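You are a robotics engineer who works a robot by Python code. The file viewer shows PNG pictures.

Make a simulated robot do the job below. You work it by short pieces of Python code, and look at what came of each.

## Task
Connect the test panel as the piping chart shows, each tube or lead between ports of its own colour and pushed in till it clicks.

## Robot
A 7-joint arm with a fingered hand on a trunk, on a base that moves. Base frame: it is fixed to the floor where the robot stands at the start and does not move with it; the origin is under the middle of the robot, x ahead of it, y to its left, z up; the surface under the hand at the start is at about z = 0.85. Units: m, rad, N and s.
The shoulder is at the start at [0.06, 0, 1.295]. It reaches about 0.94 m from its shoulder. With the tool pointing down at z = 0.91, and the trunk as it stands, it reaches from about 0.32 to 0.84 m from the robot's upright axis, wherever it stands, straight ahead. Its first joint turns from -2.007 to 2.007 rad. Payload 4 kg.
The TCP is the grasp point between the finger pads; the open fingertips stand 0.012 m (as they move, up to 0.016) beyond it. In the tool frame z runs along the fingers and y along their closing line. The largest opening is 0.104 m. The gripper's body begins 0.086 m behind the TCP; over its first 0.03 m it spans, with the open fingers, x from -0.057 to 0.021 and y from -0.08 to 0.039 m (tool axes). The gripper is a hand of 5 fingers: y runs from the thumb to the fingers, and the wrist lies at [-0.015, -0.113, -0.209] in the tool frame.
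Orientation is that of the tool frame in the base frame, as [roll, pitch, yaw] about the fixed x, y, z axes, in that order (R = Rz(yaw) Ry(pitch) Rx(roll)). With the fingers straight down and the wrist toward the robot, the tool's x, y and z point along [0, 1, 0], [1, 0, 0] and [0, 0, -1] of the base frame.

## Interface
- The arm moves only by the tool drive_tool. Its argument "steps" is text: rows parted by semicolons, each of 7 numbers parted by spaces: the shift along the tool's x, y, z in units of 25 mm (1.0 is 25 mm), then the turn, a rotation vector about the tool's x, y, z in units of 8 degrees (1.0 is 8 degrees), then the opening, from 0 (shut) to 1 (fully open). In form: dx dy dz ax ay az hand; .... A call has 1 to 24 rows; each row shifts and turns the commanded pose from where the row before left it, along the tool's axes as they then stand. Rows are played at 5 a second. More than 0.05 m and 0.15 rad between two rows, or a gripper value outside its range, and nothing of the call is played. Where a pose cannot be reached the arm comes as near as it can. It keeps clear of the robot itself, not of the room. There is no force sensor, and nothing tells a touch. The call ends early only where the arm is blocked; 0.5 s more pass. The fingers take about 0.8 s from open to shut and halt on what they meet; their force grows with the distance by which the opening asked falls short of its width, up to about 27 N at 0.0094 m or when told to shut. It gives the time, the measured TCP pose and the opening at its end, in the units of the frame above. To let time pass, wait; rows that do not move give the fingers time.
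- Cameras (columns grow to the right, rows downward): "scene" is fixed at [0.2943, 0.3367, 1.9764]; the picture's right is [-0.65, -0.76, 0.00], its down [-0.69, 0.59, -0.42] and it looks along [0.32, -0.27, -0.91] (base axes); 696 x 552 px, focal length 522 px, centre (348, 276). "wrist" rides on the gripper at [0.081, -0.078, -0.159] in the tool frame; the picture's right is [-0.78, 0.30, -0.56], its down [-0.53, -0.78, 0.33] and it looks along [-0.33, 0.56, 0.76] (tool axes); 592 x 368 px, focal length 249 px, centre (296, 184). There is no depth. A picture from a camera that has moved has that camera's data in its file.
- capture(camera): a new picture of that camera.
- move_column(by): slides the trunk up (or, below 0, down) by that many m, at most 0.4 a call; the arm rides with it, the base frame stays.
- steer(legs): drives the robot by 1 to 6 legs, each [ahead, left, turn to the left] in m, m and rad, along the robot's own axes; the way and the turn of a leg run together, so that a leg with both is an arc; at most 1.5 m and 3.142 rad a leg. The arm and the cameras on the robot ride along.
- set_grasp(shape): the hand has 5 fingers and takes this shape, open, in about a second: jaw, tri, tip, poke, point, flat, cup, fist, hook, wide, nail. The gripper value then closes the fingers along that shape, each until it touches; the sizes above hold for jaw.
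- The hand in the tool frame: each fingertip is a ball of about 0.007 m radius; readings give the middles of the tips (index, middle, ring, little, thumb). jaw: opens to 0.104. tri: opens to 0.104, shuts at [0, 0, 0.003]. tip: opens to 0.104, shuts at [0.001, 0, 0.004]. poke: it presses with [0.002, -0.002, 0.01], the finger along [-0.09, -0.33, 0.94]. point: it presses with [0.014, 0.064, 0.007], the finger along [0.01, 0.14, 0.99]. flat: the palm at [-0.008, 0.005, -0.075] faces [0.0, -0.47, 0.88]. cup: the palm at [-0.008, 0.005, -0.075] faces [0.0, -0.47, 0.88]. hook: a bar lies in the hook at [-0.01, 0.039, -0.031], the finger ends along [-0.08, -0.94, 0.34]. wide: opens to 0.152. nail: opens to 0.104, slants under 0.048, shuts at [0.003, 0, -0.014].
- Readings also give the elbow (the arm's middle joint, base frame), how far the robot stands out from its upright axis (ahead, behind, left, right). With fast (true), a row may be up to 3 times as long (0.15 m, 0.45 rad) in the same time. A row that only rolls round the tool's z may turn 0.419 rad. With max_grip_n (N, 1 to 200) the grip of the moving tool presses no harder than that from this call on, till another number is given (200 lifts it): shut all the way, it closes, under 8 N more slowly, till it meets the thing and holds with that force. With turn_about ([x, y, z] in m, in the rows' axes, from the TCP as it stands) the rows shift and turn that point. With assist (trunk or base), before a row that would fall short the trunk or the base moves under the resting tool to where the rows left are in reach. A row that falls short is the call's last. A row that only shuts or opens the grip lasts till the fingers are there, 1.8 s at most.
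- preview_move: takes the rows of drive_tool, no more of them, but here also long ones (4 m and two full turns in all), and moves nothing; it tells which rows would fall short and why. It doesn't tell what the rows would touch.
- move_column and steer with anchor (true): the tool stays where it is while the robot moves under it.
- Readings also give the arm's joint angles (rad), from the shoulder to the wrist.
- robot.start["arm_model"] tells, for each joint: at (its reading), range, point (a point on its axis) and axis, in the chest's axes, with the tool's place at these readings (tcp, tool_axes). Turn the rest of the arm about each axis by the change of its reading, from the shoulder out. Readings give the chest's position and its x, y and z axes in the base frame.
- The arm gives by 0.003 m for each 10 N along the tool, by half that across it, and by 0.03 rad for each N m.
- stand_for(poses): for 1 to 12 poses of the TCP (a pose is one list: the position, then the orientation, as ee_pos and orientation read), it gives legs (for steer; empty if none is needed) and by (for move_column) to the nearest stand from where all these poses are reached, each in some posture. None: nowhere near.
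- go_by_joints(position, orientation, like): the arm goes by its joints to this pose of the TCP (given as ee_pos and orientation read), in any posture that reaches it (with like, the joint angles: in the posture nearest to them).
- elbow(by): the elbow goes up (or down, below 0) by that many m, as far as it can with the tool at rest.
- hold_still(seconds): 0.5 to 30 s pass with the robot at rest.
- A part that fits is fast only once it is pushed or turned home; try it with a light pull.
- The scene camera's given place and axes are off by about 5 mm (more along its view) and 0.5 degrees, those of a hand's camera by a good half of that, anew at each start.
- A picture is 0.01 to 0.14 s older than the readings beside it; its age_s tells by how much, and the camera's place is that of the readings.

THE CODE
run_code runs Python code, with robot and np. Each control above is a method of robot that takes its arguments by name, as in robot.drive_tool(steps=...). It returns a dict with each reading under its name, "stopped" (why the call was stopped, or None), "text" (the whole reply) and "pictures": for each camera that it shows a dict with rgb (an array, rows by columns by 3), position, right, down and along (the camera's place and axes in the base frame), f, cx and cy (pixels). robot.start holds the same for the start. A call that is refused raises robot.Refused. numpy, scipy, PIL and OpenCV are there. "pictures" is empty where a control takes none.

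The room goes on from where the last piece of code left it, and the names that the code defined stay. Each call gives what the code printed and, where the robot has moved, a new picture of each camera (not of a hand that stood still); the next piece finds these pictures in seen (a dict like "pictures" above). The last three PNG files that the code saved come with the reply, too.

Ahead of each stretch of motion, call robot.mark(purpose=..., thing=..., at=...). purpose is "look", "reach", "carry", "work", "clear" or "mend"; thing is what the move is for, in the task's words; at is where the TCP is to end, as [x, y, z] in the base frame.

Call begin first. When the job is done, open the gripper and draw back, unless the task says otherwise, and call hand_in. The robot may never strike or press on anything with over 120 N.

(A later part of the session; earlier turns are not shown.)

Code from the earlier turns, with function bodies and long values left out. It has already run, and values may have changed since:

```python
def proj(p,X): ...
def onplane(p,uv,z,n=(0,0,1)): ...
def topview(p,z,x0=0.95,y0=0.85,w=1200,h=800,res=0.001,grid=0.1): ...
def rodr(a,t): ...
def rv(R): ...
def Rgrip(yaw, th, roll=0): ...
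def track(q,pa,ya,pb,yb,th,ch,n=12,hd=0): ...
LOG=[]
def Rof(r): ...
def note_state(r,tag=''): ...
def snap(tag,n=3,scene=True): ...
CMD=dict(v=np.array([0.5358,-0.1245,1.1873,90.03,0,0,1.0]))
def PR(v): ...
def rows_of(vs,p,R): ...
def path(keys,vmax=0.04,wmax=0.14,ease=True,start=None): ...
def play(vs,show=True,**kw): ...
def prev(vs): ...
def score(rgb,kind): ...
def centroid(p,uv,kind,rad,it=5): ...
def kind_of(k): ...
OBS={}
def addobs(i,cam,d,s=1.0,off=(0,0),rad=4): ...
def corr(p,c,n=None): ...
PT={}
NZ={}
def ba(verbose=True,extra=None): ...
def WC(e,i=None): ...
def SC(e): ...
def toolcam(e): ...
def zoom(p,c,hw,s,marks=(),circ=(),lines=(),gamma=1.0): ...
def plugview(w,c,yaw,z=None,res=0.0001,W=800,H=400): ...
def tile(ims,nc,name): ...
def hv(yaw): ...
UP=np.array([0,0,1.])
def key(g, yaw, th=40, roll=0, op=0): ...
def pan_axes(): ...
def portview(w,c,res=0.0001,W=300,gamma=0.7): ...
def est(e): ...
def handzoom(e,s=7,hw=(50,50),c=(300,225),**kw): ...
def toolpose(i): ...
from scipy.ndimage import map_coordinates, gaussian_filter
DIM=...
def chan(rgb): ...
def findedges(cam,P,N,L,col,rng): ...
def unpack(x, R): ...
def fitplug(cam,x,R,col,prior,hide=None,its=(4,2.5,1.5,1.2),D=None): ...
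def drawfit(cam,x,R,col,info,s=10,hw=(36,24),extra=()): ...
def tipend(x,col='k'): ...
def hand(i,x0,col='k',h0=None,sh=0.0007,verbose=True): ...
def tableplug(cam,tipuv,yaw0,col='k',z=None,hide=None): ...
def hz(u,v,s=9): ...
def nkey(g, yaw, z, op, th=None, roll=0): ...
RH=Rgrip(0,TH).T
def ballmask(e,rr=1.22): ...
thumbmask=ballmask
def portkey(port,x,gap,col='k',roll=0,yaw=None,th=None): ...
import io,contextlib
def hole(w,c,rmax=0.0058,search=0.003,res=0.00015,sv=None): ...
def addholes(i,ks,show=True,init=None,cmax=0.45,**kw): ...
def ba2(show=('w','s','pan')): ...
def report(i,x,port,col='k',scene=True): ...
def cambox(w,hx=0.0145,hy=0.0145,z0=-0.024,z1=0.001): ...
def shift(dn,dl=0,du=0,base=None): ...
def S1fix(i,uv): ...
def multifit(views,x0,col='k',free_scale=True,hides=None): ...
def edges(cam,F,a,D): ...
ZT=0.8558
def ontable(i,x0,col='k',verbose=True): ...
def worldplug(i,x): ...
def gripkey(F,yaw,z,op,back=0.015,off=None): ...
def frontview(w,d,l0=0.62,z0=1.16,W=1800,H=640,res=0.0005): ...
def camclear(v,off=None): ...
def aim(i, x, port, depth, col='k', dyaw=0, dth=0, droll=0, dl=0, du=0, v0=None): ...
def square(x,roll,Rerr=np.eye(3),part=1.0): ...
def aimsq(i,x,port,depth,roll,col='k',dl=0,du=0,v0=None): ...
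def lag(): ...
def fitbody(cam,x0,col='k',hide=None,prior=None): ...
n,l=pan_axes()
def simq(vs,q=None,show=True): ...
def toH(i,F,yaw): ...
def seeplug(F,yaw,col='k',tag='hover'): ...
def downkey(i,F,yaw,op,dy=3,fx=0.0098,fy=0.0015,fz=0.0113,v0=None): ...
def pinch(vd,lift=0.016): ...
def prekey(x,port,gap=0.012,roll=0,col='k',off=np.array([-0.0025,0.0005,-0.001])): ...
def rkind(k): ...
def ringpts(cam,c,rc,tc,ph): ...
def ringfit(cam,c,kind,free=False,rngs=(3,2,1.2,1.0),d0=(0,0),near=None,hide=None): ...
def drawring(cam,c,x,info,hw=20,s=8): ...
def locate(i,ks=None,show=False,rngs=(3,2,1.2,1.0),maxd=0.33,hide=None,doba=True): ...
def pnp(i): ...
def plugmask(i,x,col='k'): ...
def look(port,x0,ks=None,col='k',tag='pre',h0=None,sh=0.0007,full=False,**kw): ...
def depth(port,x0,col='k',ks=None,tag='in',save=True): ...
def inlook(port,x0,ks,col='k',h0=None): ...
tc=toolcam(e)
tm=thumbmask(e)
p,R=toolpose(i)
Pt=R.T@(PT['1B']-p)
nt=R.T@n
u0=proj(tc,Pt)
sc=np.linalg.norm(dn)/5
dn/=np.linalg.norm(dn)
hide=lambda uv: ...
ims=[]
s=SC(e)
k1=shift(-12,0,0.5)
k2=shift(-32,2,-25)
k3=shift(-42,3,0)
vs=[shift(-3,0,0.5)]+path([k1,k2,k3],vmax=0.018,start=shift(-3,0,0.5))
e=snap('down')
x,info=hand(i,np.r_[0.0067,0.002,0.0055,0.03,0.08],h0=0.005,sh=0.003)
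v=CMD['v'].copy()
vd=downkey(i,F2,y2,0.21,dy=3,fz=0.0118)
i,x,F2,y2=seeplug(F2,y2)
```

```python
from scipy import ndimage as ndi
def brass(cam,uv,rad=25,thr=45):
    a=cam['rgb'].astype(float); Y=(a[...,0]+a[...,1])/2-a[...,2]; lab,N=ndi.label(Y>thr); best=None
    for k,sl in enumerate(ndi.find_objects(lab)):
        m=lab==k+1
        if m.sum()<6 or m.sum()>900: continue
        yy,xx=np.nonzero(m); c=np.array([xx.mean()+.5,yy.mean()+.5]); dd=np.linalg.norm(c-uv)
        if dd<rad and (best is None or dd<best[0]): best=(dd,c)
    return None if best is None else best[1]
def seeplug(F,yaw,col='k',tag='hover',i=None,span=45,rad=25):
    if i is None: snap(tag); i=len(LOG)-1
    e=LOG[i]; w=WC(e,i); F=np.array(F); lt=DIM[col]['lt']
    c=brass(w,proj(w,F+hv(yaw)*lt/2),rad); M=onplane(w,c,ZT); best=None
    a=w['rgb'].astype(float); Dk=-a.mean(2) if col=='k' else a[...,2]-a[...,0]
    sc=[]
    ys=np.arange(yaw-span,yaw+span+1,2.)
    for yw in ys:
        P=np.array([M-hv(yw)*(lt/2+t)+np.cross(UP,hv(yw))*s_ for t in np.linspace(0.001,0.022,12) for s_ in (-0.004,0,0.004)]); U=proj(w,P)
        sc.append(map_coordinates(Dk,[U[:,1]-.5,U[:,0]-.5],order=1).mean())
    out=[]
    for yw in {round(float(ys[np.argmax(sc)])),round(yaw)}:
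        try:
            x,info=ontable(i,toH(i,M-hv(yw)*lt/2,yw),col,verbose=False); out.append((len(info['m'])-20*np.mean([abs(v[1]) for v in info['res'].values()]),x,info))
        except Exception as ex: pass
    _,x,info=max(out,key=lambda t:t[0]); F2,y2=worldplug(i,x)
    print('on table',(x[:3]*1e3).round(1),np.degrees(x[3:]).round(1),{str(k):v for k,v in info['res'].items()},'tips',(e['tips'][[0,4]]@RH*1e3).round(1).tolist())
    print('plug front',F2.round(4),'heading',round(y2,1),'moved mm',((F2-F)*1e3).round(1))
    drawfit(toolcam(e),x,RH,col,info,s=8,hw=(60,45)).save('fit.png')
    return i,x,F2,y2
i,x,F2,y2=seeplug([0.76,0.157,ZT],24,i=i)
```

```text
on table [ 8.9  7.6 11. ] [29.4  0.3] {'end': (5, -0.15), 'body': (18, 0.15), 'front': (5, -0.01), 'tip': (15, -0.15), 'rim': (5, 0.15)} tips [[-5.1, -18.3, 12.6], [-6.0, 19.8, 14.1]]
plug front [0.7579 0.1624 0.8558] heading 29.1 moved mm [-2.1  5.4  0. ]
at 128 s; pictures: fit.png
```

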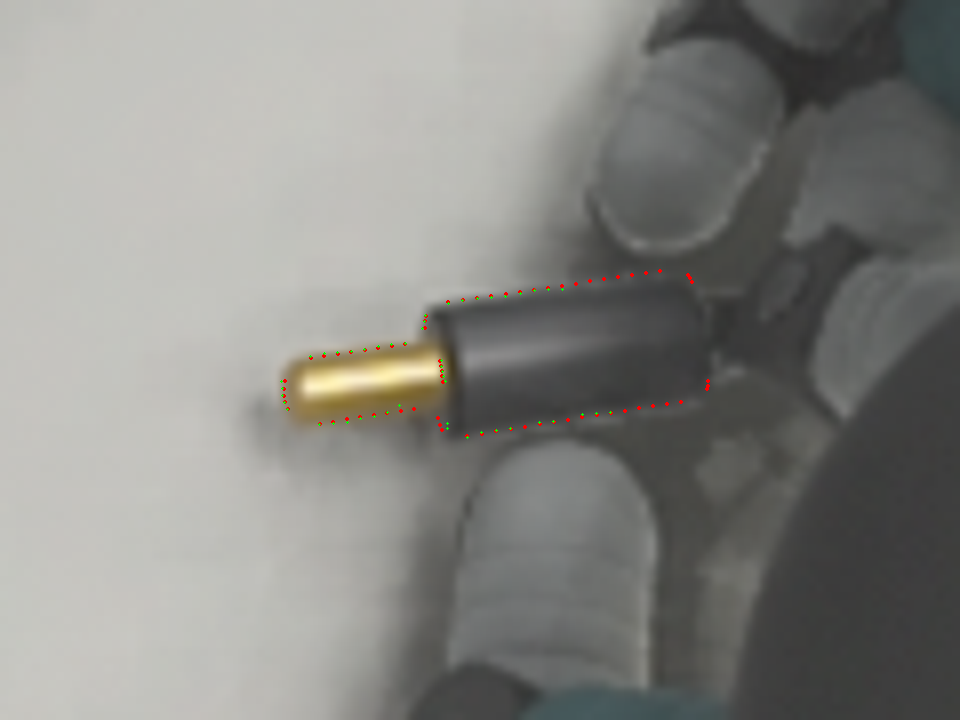

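```python
vd=downkey(i,F2,y2,0.22,dy=5,fz=0.0115); print(vd.round(4))
mid=(CMD['v']+vd)/2; mid[2]+=0.005; k=vd.copy(); k[2]+=0.003
vs=path([mid,k])+[vd]; prev(vs)
r=play(vs)
i,x,F3,y3=seeplug(F2,y2)
```

```text
[ 0.7545  0.1545  0.8438 33.9709 30.      0.      0.22  ]
7 rows: every row is in reach
fingertips at the last pose, as now bent (base frame): [[0.759, 0.137, 0.855], [0.724, 0.14, 0.879], [0.707, 0.133, 0.878], [0.697, 0.126, 0.878], [0.737, 0.167, 0.856]]
t 130.3 pos [0.7515 0.153  0.8446] err mm [-3.  -1.5  0.8] deg [-0.25  0.22  0.02] open 0.0221 q [-1.06  1.74 -1.15  1.8   2.47  0.54 -0.09] elb [0.3668, 0.4207, 1.141] chest [0.1402, 0.1215, 1.2027]
on table [ 7.3  8.2 11.6] [31.3  0.5] {'end': (5, 0.23), 'body': (28, 0.19), 'front': (6, -0.35), 'tip': (16, -0.06), 'rim': (5, 0.13), 'rear': (1, 0.63)} tips [[-5.2, -19.0, 12.5], [-6.0, 19.8, 14.1]]
plug front [0.7521 0.1648 0.8558] heading 65.3 moved mm [-5.8  2.4 -0. ]
at 130 s; pictures: scene, wrist, fit.png
```

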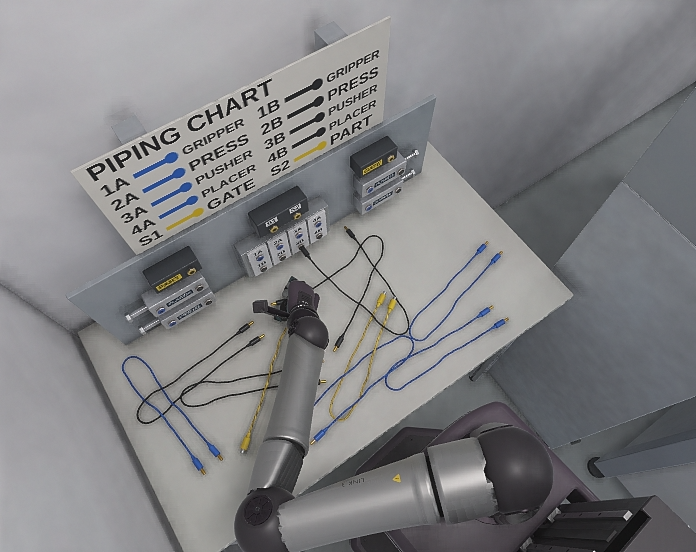

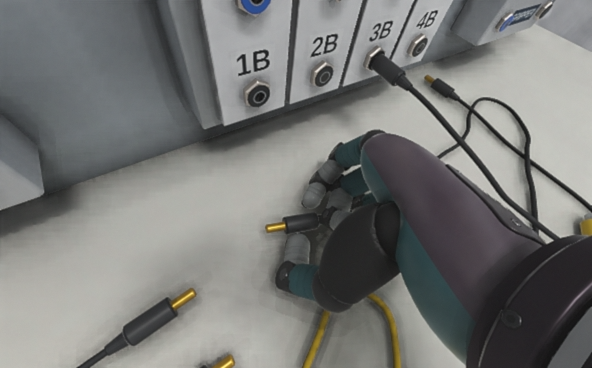

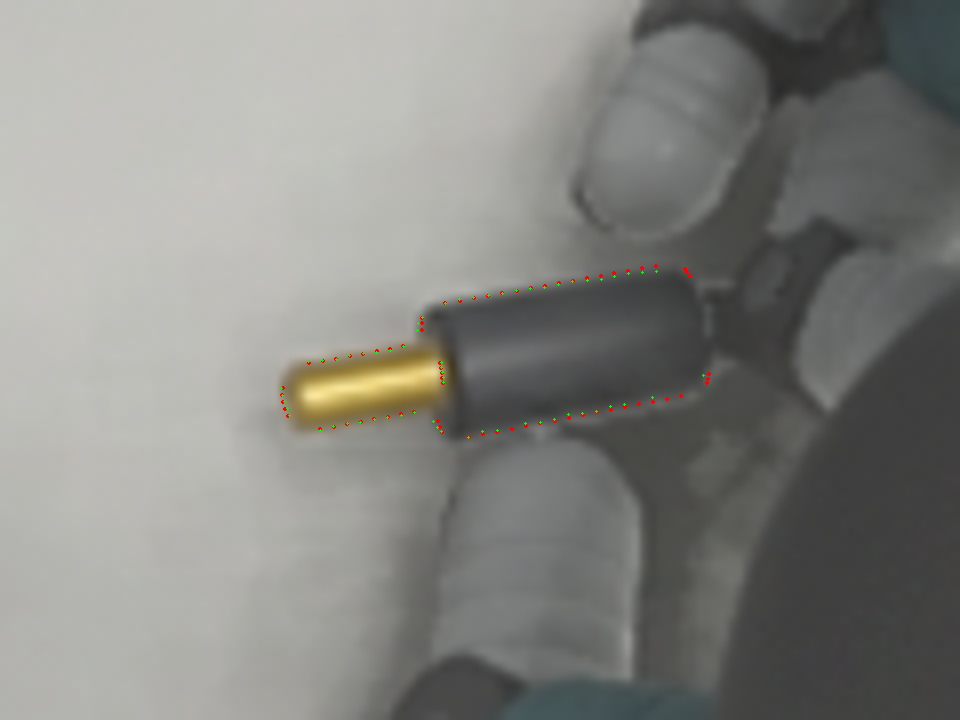

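```python
v=CMD['v'].copy(); v[6]=0; play([v],max_grip_n=5)
e=snap('shut'); i=len(LOG)-1
best=None
for hd in (0,10,20):
    try:
        xx,info=ontable(i,np.r_[0.009,0.002+hd*0.0002,0.0115,np.radians(hd),0],verbose=False)
        if best is None or len(info['m'])>len(best[1]['m']): best=(xx,info)
    except Exception as ex: pass
x,info=best; print((x[:3]*1e3).round(1),np.degrees(x[3:]).round(1),info['res'],(e['tips'][[0,4]]@RH*1e3).round(1))
drawfit(toolcam(e),x,RH,'k',info,s=9,hw=(60,40)).save('fit.png')
```

```text
t 131.3 pos [0.7516 0.153  0.8444] err mm [-2.9 -1.5  0.6] deg [-0.25  0.22  0.02] open 0.014 q [-1.06  1.74 -1.15  1.8   2.47  0.54 -0.09] elb [0.3668, 0.4207, 1.141] chest [0.1403, 0.1215, 1.2026]
[ 9.3  6.  12. ] [22.9  0.5] {np.str_('end'): (5, 0.21), np.str_('body'): (10, -0.0), np.str_('front'): (5, -0.3), np.str_('tip'): (13, 0.0), np.str_('rim'): (5, 0.25), np.str_('rear'): (2, 0.58)} [[ -3.8 -11.7  13.3]
 [ -5.5  14.6  14.4]]
at 133 s; pictures: scene, wrist, fit.png
```

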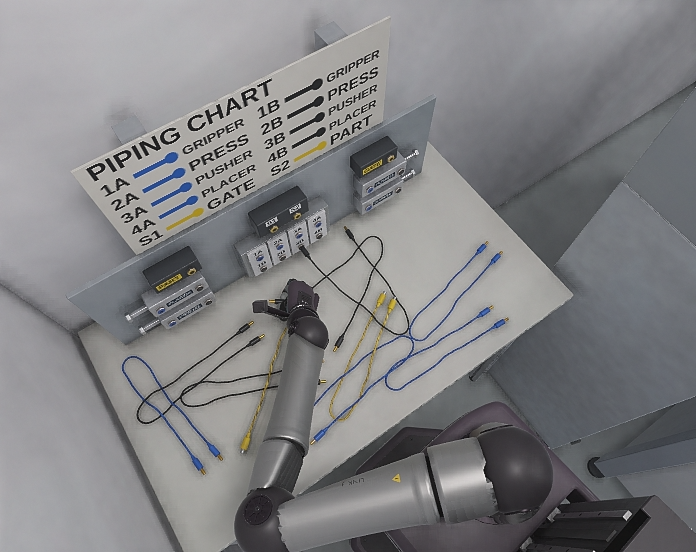

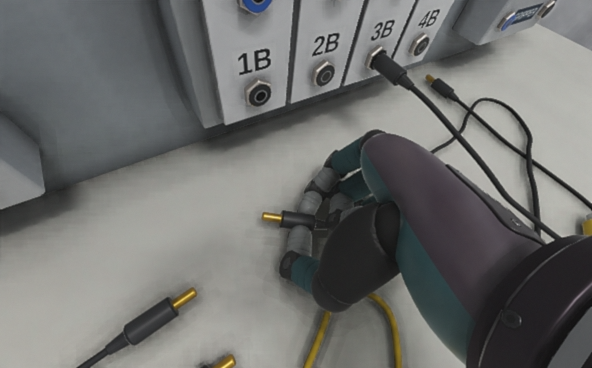

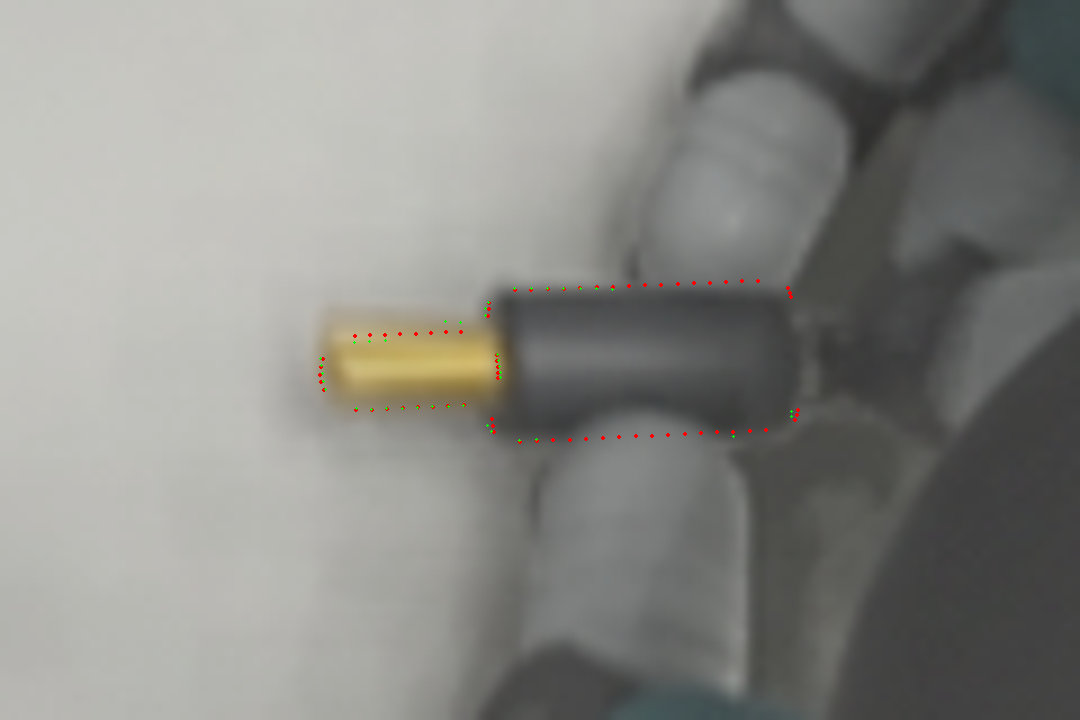

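```python
def multi(fn,x0,hds=(0,-8,8,16),**kw):
    best=None
    for hd in hds:
        x1=np.array(x0,float); x1[3]+=np.radians(hd); x1[1]+=hd*0.00024
        try:
            with contextlib.redirect_stdout(io.StringIO()): xx,info=fn(x1,**kw)
            sc=len(info['m'])-25*np.mean([abs(v[1]) for v in info['res'].values()])
            if best is None or sc>best[0]: best=(sc,xx,info)
        except Exception as ex: pass
    _,x,info=best; print('fit',(x[:3]*1e3).round(1),np.degrees(x[3:]).round(1),{str(k):v for k,v in info['res'].items()}); return x,info
e=snap('shut2'); i=len(LOG)-1
x,info=multi(lambda u:ontable(i,u),[0.009,0.003,0.0115,0.1,0])
r=play([CMD['v'].copy()],max_grip_n=20)
e=snap('shut3'); i=len(LOG)-1
x,info=multi(lambda u:ontable(i,u),x); print((e['tips'][[0,4]]@RH*1e3).round(1))
drawfit(toolcam(e),x,RH,'k',info,s=9,hw=(60,40)).save('fit.png')
```

```text
fit [11.9  3.6 11.3] [11.   0.4] {'end': (5, -0.44), 'body': (12, -0.22), 'front': (6, 0.0), 'tip': (16, -0.1), 'rim': (5, 0.6)}
t 136.1 pos [0.754  0.1527 0.8438] err mm [-0.5 -1.8 -0. ] deg [-0.27  0.34  0.1 ] open 0.0058 q [-1.06  1.74 -1.15  1.79  2.47  0.54 -0.1 ] elb [0.3668, 0.4207, 1.141] chest [0.1403, 0.1216, 1.2026]
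fit [11.7  2.7 11.2] [7.5 0.4] {'end': (5, -0.78), 'body': (10, -0.29), 'front': (6, -0.08), 'tip': (16, -0.22), 'rim': (5, 0.41), 'rear': (1, -0.18)}
[[-3.6 -9.5 13.8]
 [-5.9 11.7 13.6]]
at 138 s; pictures: scene, wrist, fit.png
```

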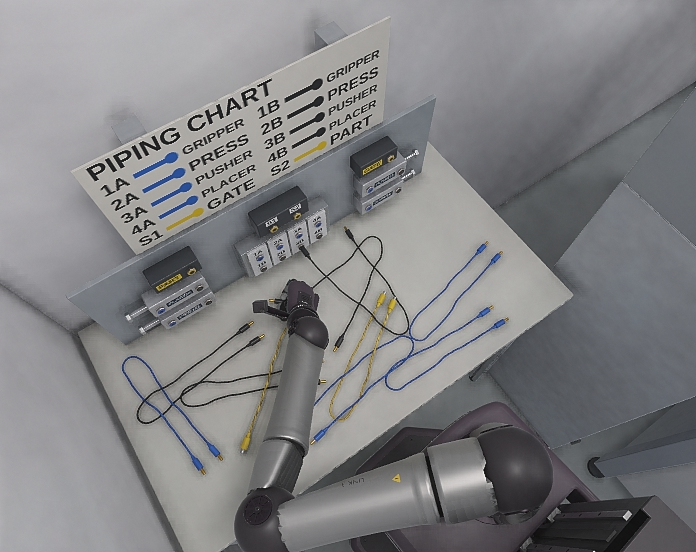

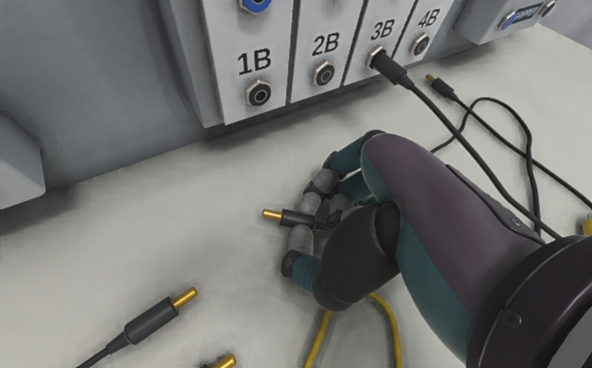

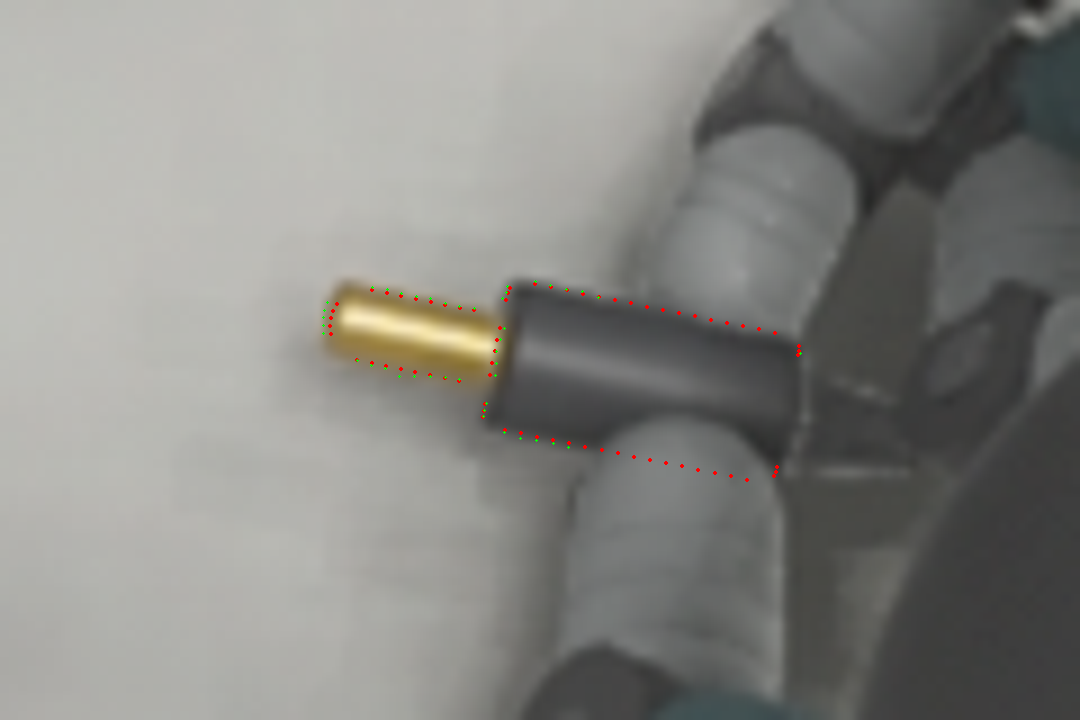

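```python
x,info=hand(i,x,h0=0.013,sh=0.003); print(info['sd']); xs=x.copy(); xs[2]=x[2]-0.0105*np.sin(x[4])
pk=prekey(x,'1B',gap=0.009); print(pk.round(4),camclear(pk),camclear(shift(28,base=pk)))
v0=CMD['v'].copy(); k0=v0.copy(); k0[2]+=0.012
k1=pk.copy(); k1[:3]=pk[:3]-0.025*n-[0,0,0.012]; k1[3]=pk[3]+15
robot.mark(purpose='carry',thing='black tube to port 1B',at=[float(a) for a in pk[:3]])
vs=path([k0,k1,pk],vmax=0.025); prev(vs); r=play(vs)
i,x,d=look('1B',x,['1A','1B','2A','2B','4B'],sh=0.002)
```

```text
in hand [11.3  4.8 15.7] [9.1 4.3] {'end': (5, 0.02), 'body': (10, -0.06), 'front': (6, 0.08), 'tip': (16, -0.07), 'rim': (5, 0.04), 'rear': (1, 0.64)} tips [[-3.6, -9.5, 13.8], [-5.9, 11.7, 13.6]]
[0.0002 0.0005 0.0011 0.0131 0.0241]
[  0.7773   0.1469   0.9037 -15.2478  25.6947   0.       0.    ] 23.6 9.8
9 rows: every row is in reach
fingertips at the last pose, as now bent (base frame): [[0.771, 0.139, 0.917], [0.745, 0.158, 0.951], [0.728, 0.165, 0.95], [0.715, 0.168, 0.949], [0.774, 0.16, 0.917]]
t 140.2 pos [0.7745 0.1462 0.9024] err mm [-2.8 -0.7 -1.3] deg [-0.12  0.06  0.17] open 0.0058 q [-0.44  1.12 -0.19  1.37  2.36 -0.91 -0.23] elb [0.4836, 0.2521, 1.3605] chest [0.1425, 0.1221, 1.2058]
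in hand [11.4  3.3 15.1] [4.7 7.8] {'end': (5, 0.13), 'body': (10, -0.07), 'front': (6, 0.02), 'tip': (16, -0.14), 'rim': (5, -0.06), 'rear': (3, 0.22)} tips [[-4.1, -8.8, 12.4], [-5.9, 11.7, 13.6]]
resid {'1A': [0.1, -0.3], '1B': [-0.1, 0.1], '2A': [-0.2, -0.0], '2B': [0.2, -0.1], '4B': [-0.0, 0.8]} nz [ 0.4 -0.1  0.9  1.3 -0.2  0.1]
tip end - hole (in, left, up) mm [-10.1  -2.3  -0.8]  heading/pitch deg [-4.2  3.4]
lag [-2.7 -1.  -1.3]
at 140 s; pictures: scene, wrist, fit.png
```

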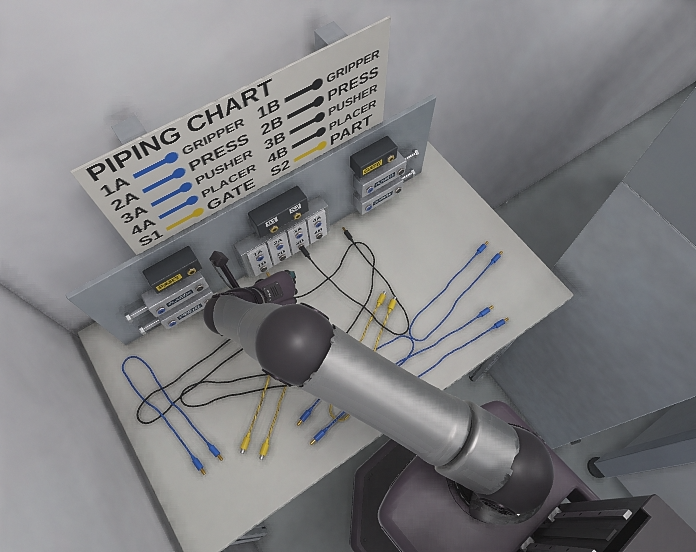

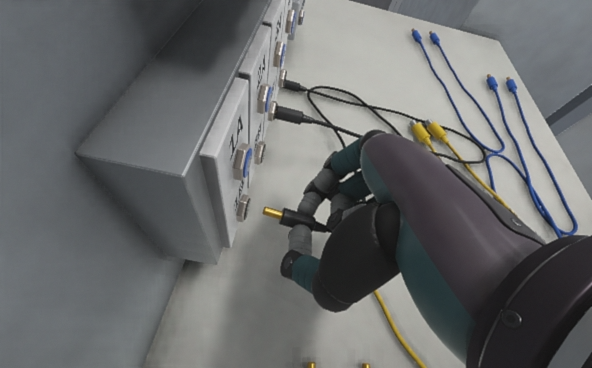

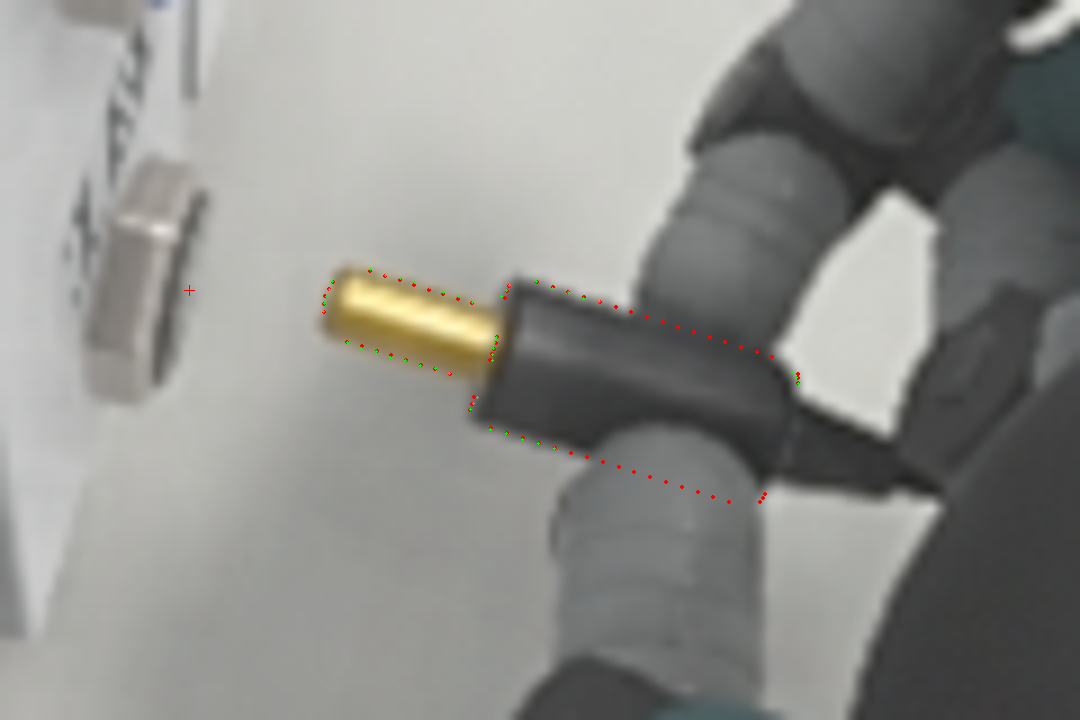

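```python
xs=x.copy(); xs[2]=x[2]-0.0105*np.sin(x[4])
v=aimsq(i,x,'1B',-3,0); print(v.round(4),camclear(v),camclear(shift(20,base=v)))
robot.mark(purpose='work',thing='black tube into port 1B',at=[float(a) for a in shift(16,base=v)[:3]])
if camclear(shift(20,base=v))>5:
    r=play(path([v],vmax=0.008),max_grip_n=27)
    i,x,d=look('1B',x,['1A','1B','2A','2B'],sh=0.001)
```

```text
[  0.7837   0.1466   0.906  -11.0445  22.2459   0.       0.    ] 18.4 5.4
t 141.2 pos [0.7818 0.1457 0.9051] err mm [-1.9 -0.9 -0.9] deg [-0.29  0.07 -0.02] open 0.0057 q [-0.4   1.11 -0.16  1.35  2.35 -0.9  -0.35] elb [0.493, 0.242, 1.3641] chest [0.1425, 0.122, 1.2057]
in hand [11.2  4.2 15.7] [ 8.5 10.7] {'end': (5, 0.14), 'body': (8, -0.03), 'front': (6, -0.01), 'tip': (16, -0.12), 'rim': (5, -0.15), 'rear': (3, -0.01)} tips [[-2.0, -8.8, 13.7], [-5.9, 11.7, 13.6]]
resid {'1A': [0.0, 0.2], '1B': [-0.1, -0.0], '2A': [-0.4, 0.1], '2B': [0.5, -0.4]} nz [-1.   0.4  0.2 -0.3  0.1  0.2]
tip end - hole (in, left, up) mm [-2.3  1.6  1.6]  heading/pitch deg [3.4 3. ]
lag [-1.7 -1.1 -0.9]
at 141 s; pictures: scene, wrist, fit.png
```

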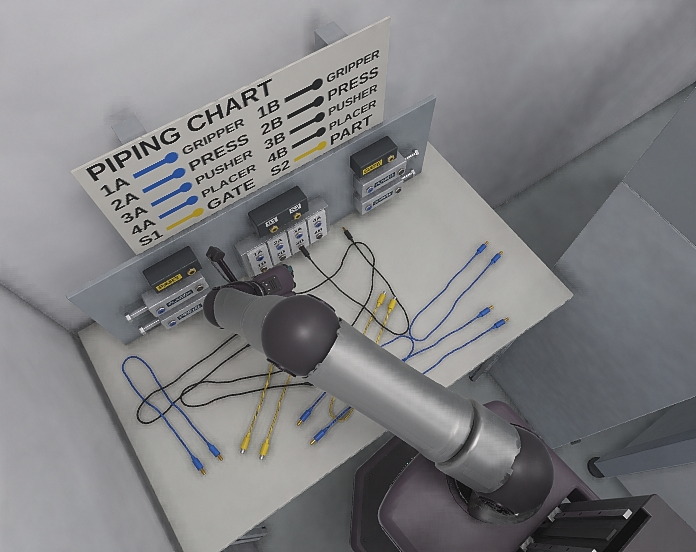

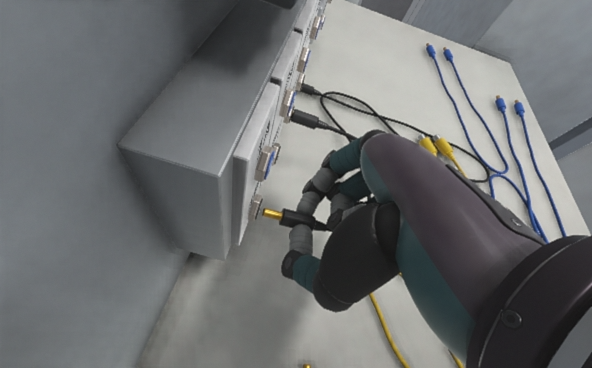

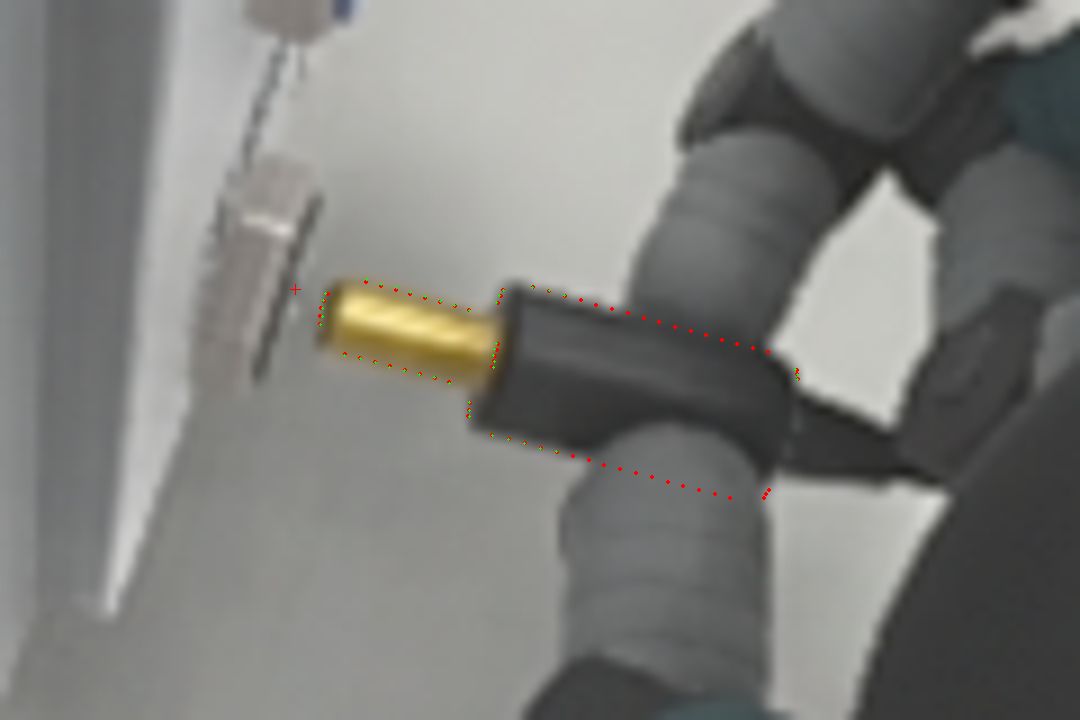

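```python
r=play([shift(0.5,-1.6,-1.5),shift(3.5,-1.5,-1.4),shift(6,-0.8,-0.8),shift(8,-0.2,-0.3)])
i,xb,d=inlook('1B',x,['1A','1B','2B'])
```

```text
t 142.5 pos [0.7897 0.1456 0.9024] err mm [-1.9  0.  -3.3] deg [-0.28  0.13 -0.19] open 0.0052 q [-0.39  1.12 -0.16  1.32  2.35 -0.92 -0.36] elb [0.4932, 0.2399, 1.3534] chest [0.1421, 0.1219, 1.2057]
resid {'2B': [0.2, -0.2]} nz [ 2.1 -7.7 -0.  -0.7 -0.6 -0.1]
in hand [10.9  3.3 15.3] [6.6 8.7] tips [[-2.0, -8.8, 13.7], [-6.5, 11.1, 14.7]] lag [-1.9 -0.2 -3.3]
tip end - hole (in, left, up) mm [ 5.4 -6.2  5. ]  heading/pitch deg [1.4 0.9]
body gap mm 8.0
at 143 s; pictures: scene, wrist, fit.png
```

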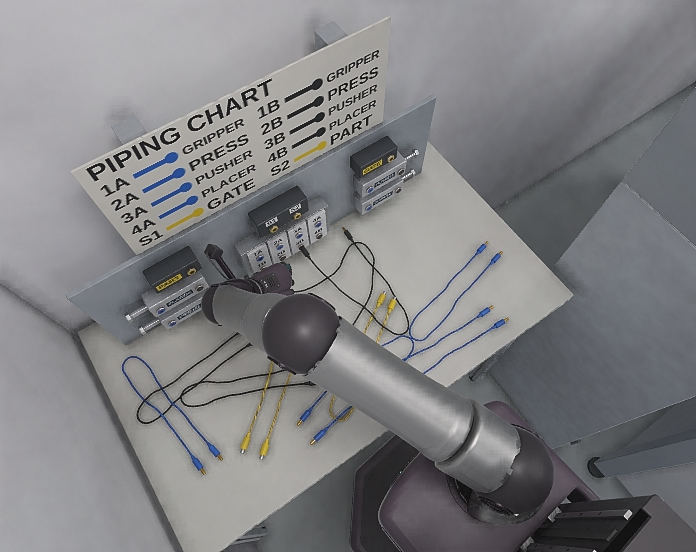

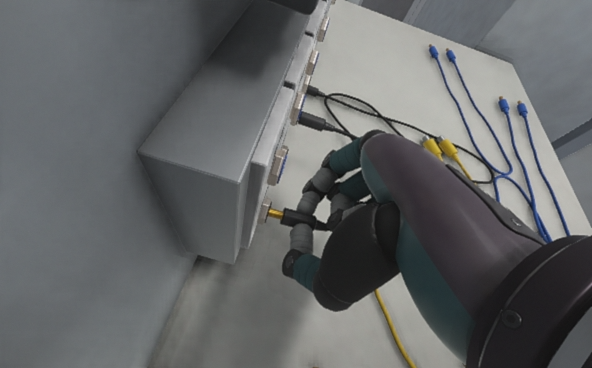

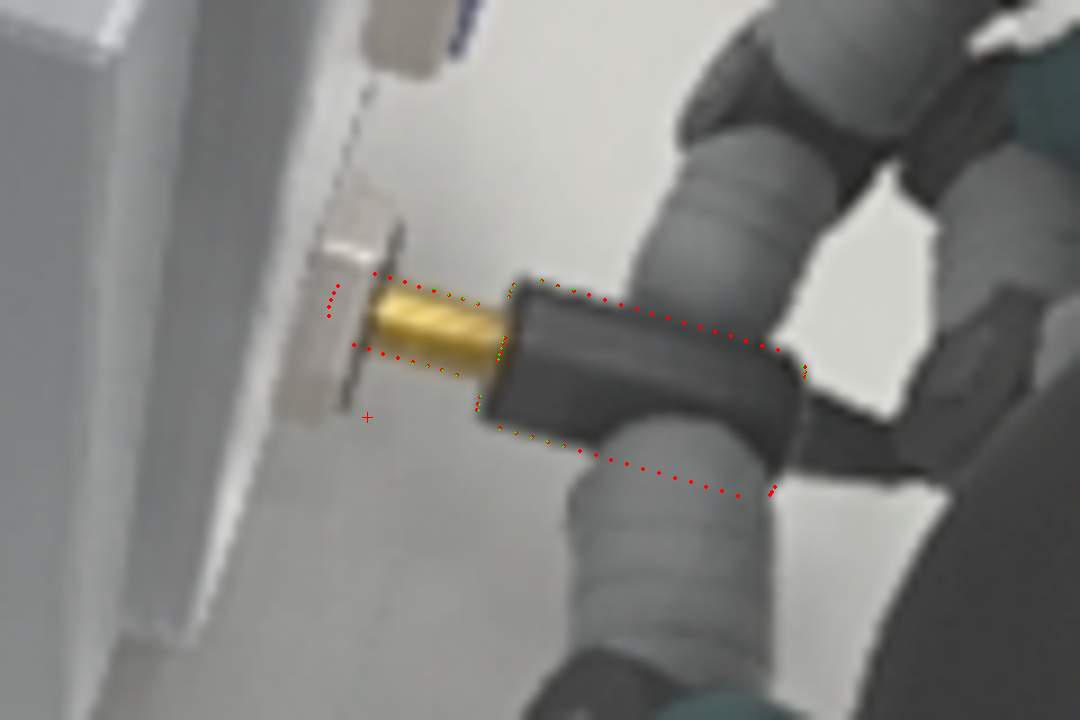

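```python
def dropobs(i):
    for k in [k for k in OBS if k[0]==i]: OBS.pop(k)
    NZ.pop(i,None)
dropobs(i); dropobs(78); 
for j in range(77,len(LOG)):
    w=WC(LOG[j],j)
    for k in [k for k in OBS if k[0]==j and k[1]=='w']:
        dd=PT[k[2]]-w['position']
        if dd@n/np.linalg.norm(dd)<0.12: OBS.pop(k)
def inlook(port,x0,ks=(),col='k',h0=None):
    e=snap('in'+port); i=len(LOG)-1; w=WC(e)
    ks=[k for k in ks if (PT[k]-w['position'])@n/np.linalg.norm(PT[k]-w['position'])>0.05]
    if len(ks)>1: locate(i,ks,doba=False,hide=plugmask(i,x0,col),rngs=(2,1.5,1)); pnp(i)
    tc=toolcam(e); p,R=toolpose(i); h0=xs[2] if h0 is None else h0
    tm=thumbmask(e); Pt=R.T@(PT[port]-p); nt=R.T@n
    u0=proj(tc,Pt); dn=proj(tc,Pt-0.005*nt)-u0; sc=np.linalg.norm(dn)/5; dn/=np.linalg.norm(dn)
    hide=lambda uv: tm(uv)|((uv-u0)@dn<1.5*sc)
    try:
        x,info=fitplug(tc,x0,RH,col,lambda x:[(x[2]-0.0105*np.sin(x[4])-h0)/0.0007,(x[4]-x0[4])/0.03],hide,its=(5,3,2,1.5,1.2))
    except Exception as ex: print('fit failed',ex); x=x0; info=dict(m=np.zeros((0,2)))
    print('in hand',(x[:3]*1e3).round(1),np.degrees(x[3:]).round(1),'tips',(e['tips'][[0,4]]@RH*1e3).round(1).tolist(),'lag',lag(),'op',e['op'])
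    d,F,a=report(i,x,port,col,False); print('body gap mm',round((DIM[col]['lt']-d[0])*1e3,1))
    drawfit(tc,x,RH,col,info,s=9,hw=(60,40),extra=[Pt]).save('fit.png'); dropobs(i); return i,x,d
r=play([shift(k,0.5*k/16,0.5*k/16) for k in (4,8,12,16)])
x1=xb.copy(); x1[0]-=0.002
i,xb,d=inlook('1B',x1)
```

```text
t 143.8 pos [0.7994 0.1446 0.9046] err mm [-8.1  0.3 -1.6] deg [-0.26  0.24 -0.31] open 0.0051 q [-0.37  1.15 -0.14  1.26  2.35 -0.94 -0.39] elb [0.4975, 0.2337, 1.3493] chest [0.139, 0.1213, 1.2067]
in hand [ 9.3  2.9 15.3] [7.3 8.7] tips [[-4.3, -9.3, 14.2], [-7.4, 11.5, 14.4]] lag [-8.1 -0.6 -1.6] op 0.0051
tip end - hole (in, left, up) mm [12.8  0.1 -0.1]  heading/pitch deg [2.1 0.8]
body gap mm 0.7
at 144 s; pictures: scene, wrist, fit.png
```

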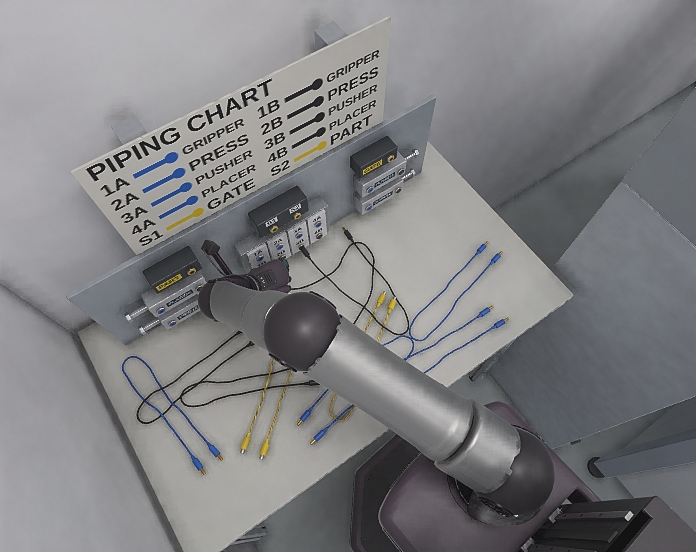

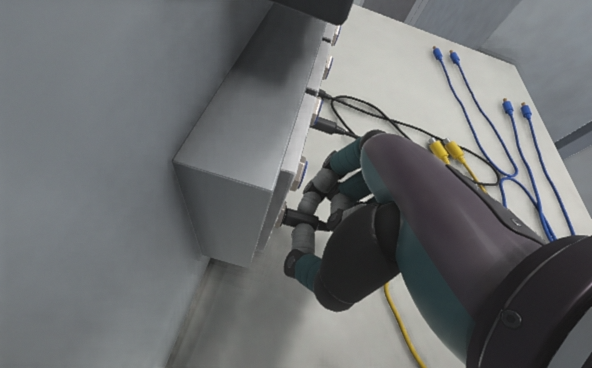

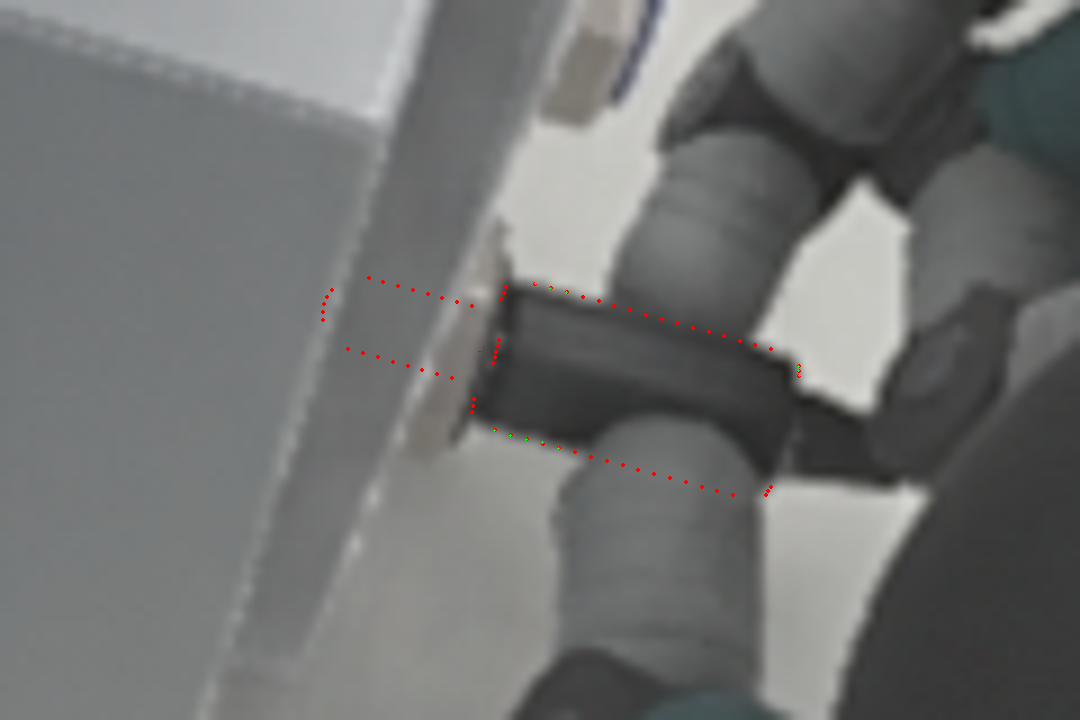

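```python
r=play([shift(1.5),shift(-4),shift(-10)])
x1=xb.copy(); x1[0]+=0.0025
i,xb,d=inlook('1B',x1)
e=LOG[i]; topview(SC(e),0.856,x0=0.95,y0=0.7,w=1400,h=800,res=0.00085).save('top.png')
```

```text
t 144.9 pos [0.7974 0.1452 0.9041] err mm [-0.2 -0.2 -2.1] deg [-0.23  0.12 -0.06] open 0.0048 q [-0.37  1.13 -0.14  1.29  2.34 -0.93 -0.38] elb [0.4958, 0.2326, 1.3542] chest [0.1426, 0.1215, 1.206]
in hand [11.3  2.8 15.3] [5.7 8.8] tips [[-3.1, -9.1, 12.8], [-5.2, 10.7, 15.8]] lag [-0.2 -0.2 -2.1] op 0.0048
tip end - hole (in, left, up) mm [12.9 -0.1  1.7]  heading/pitch deg [0.7 1. ]
body gap mm 0.6
at 145 s; pictures: scene, wrist, fit.png, top.png
```

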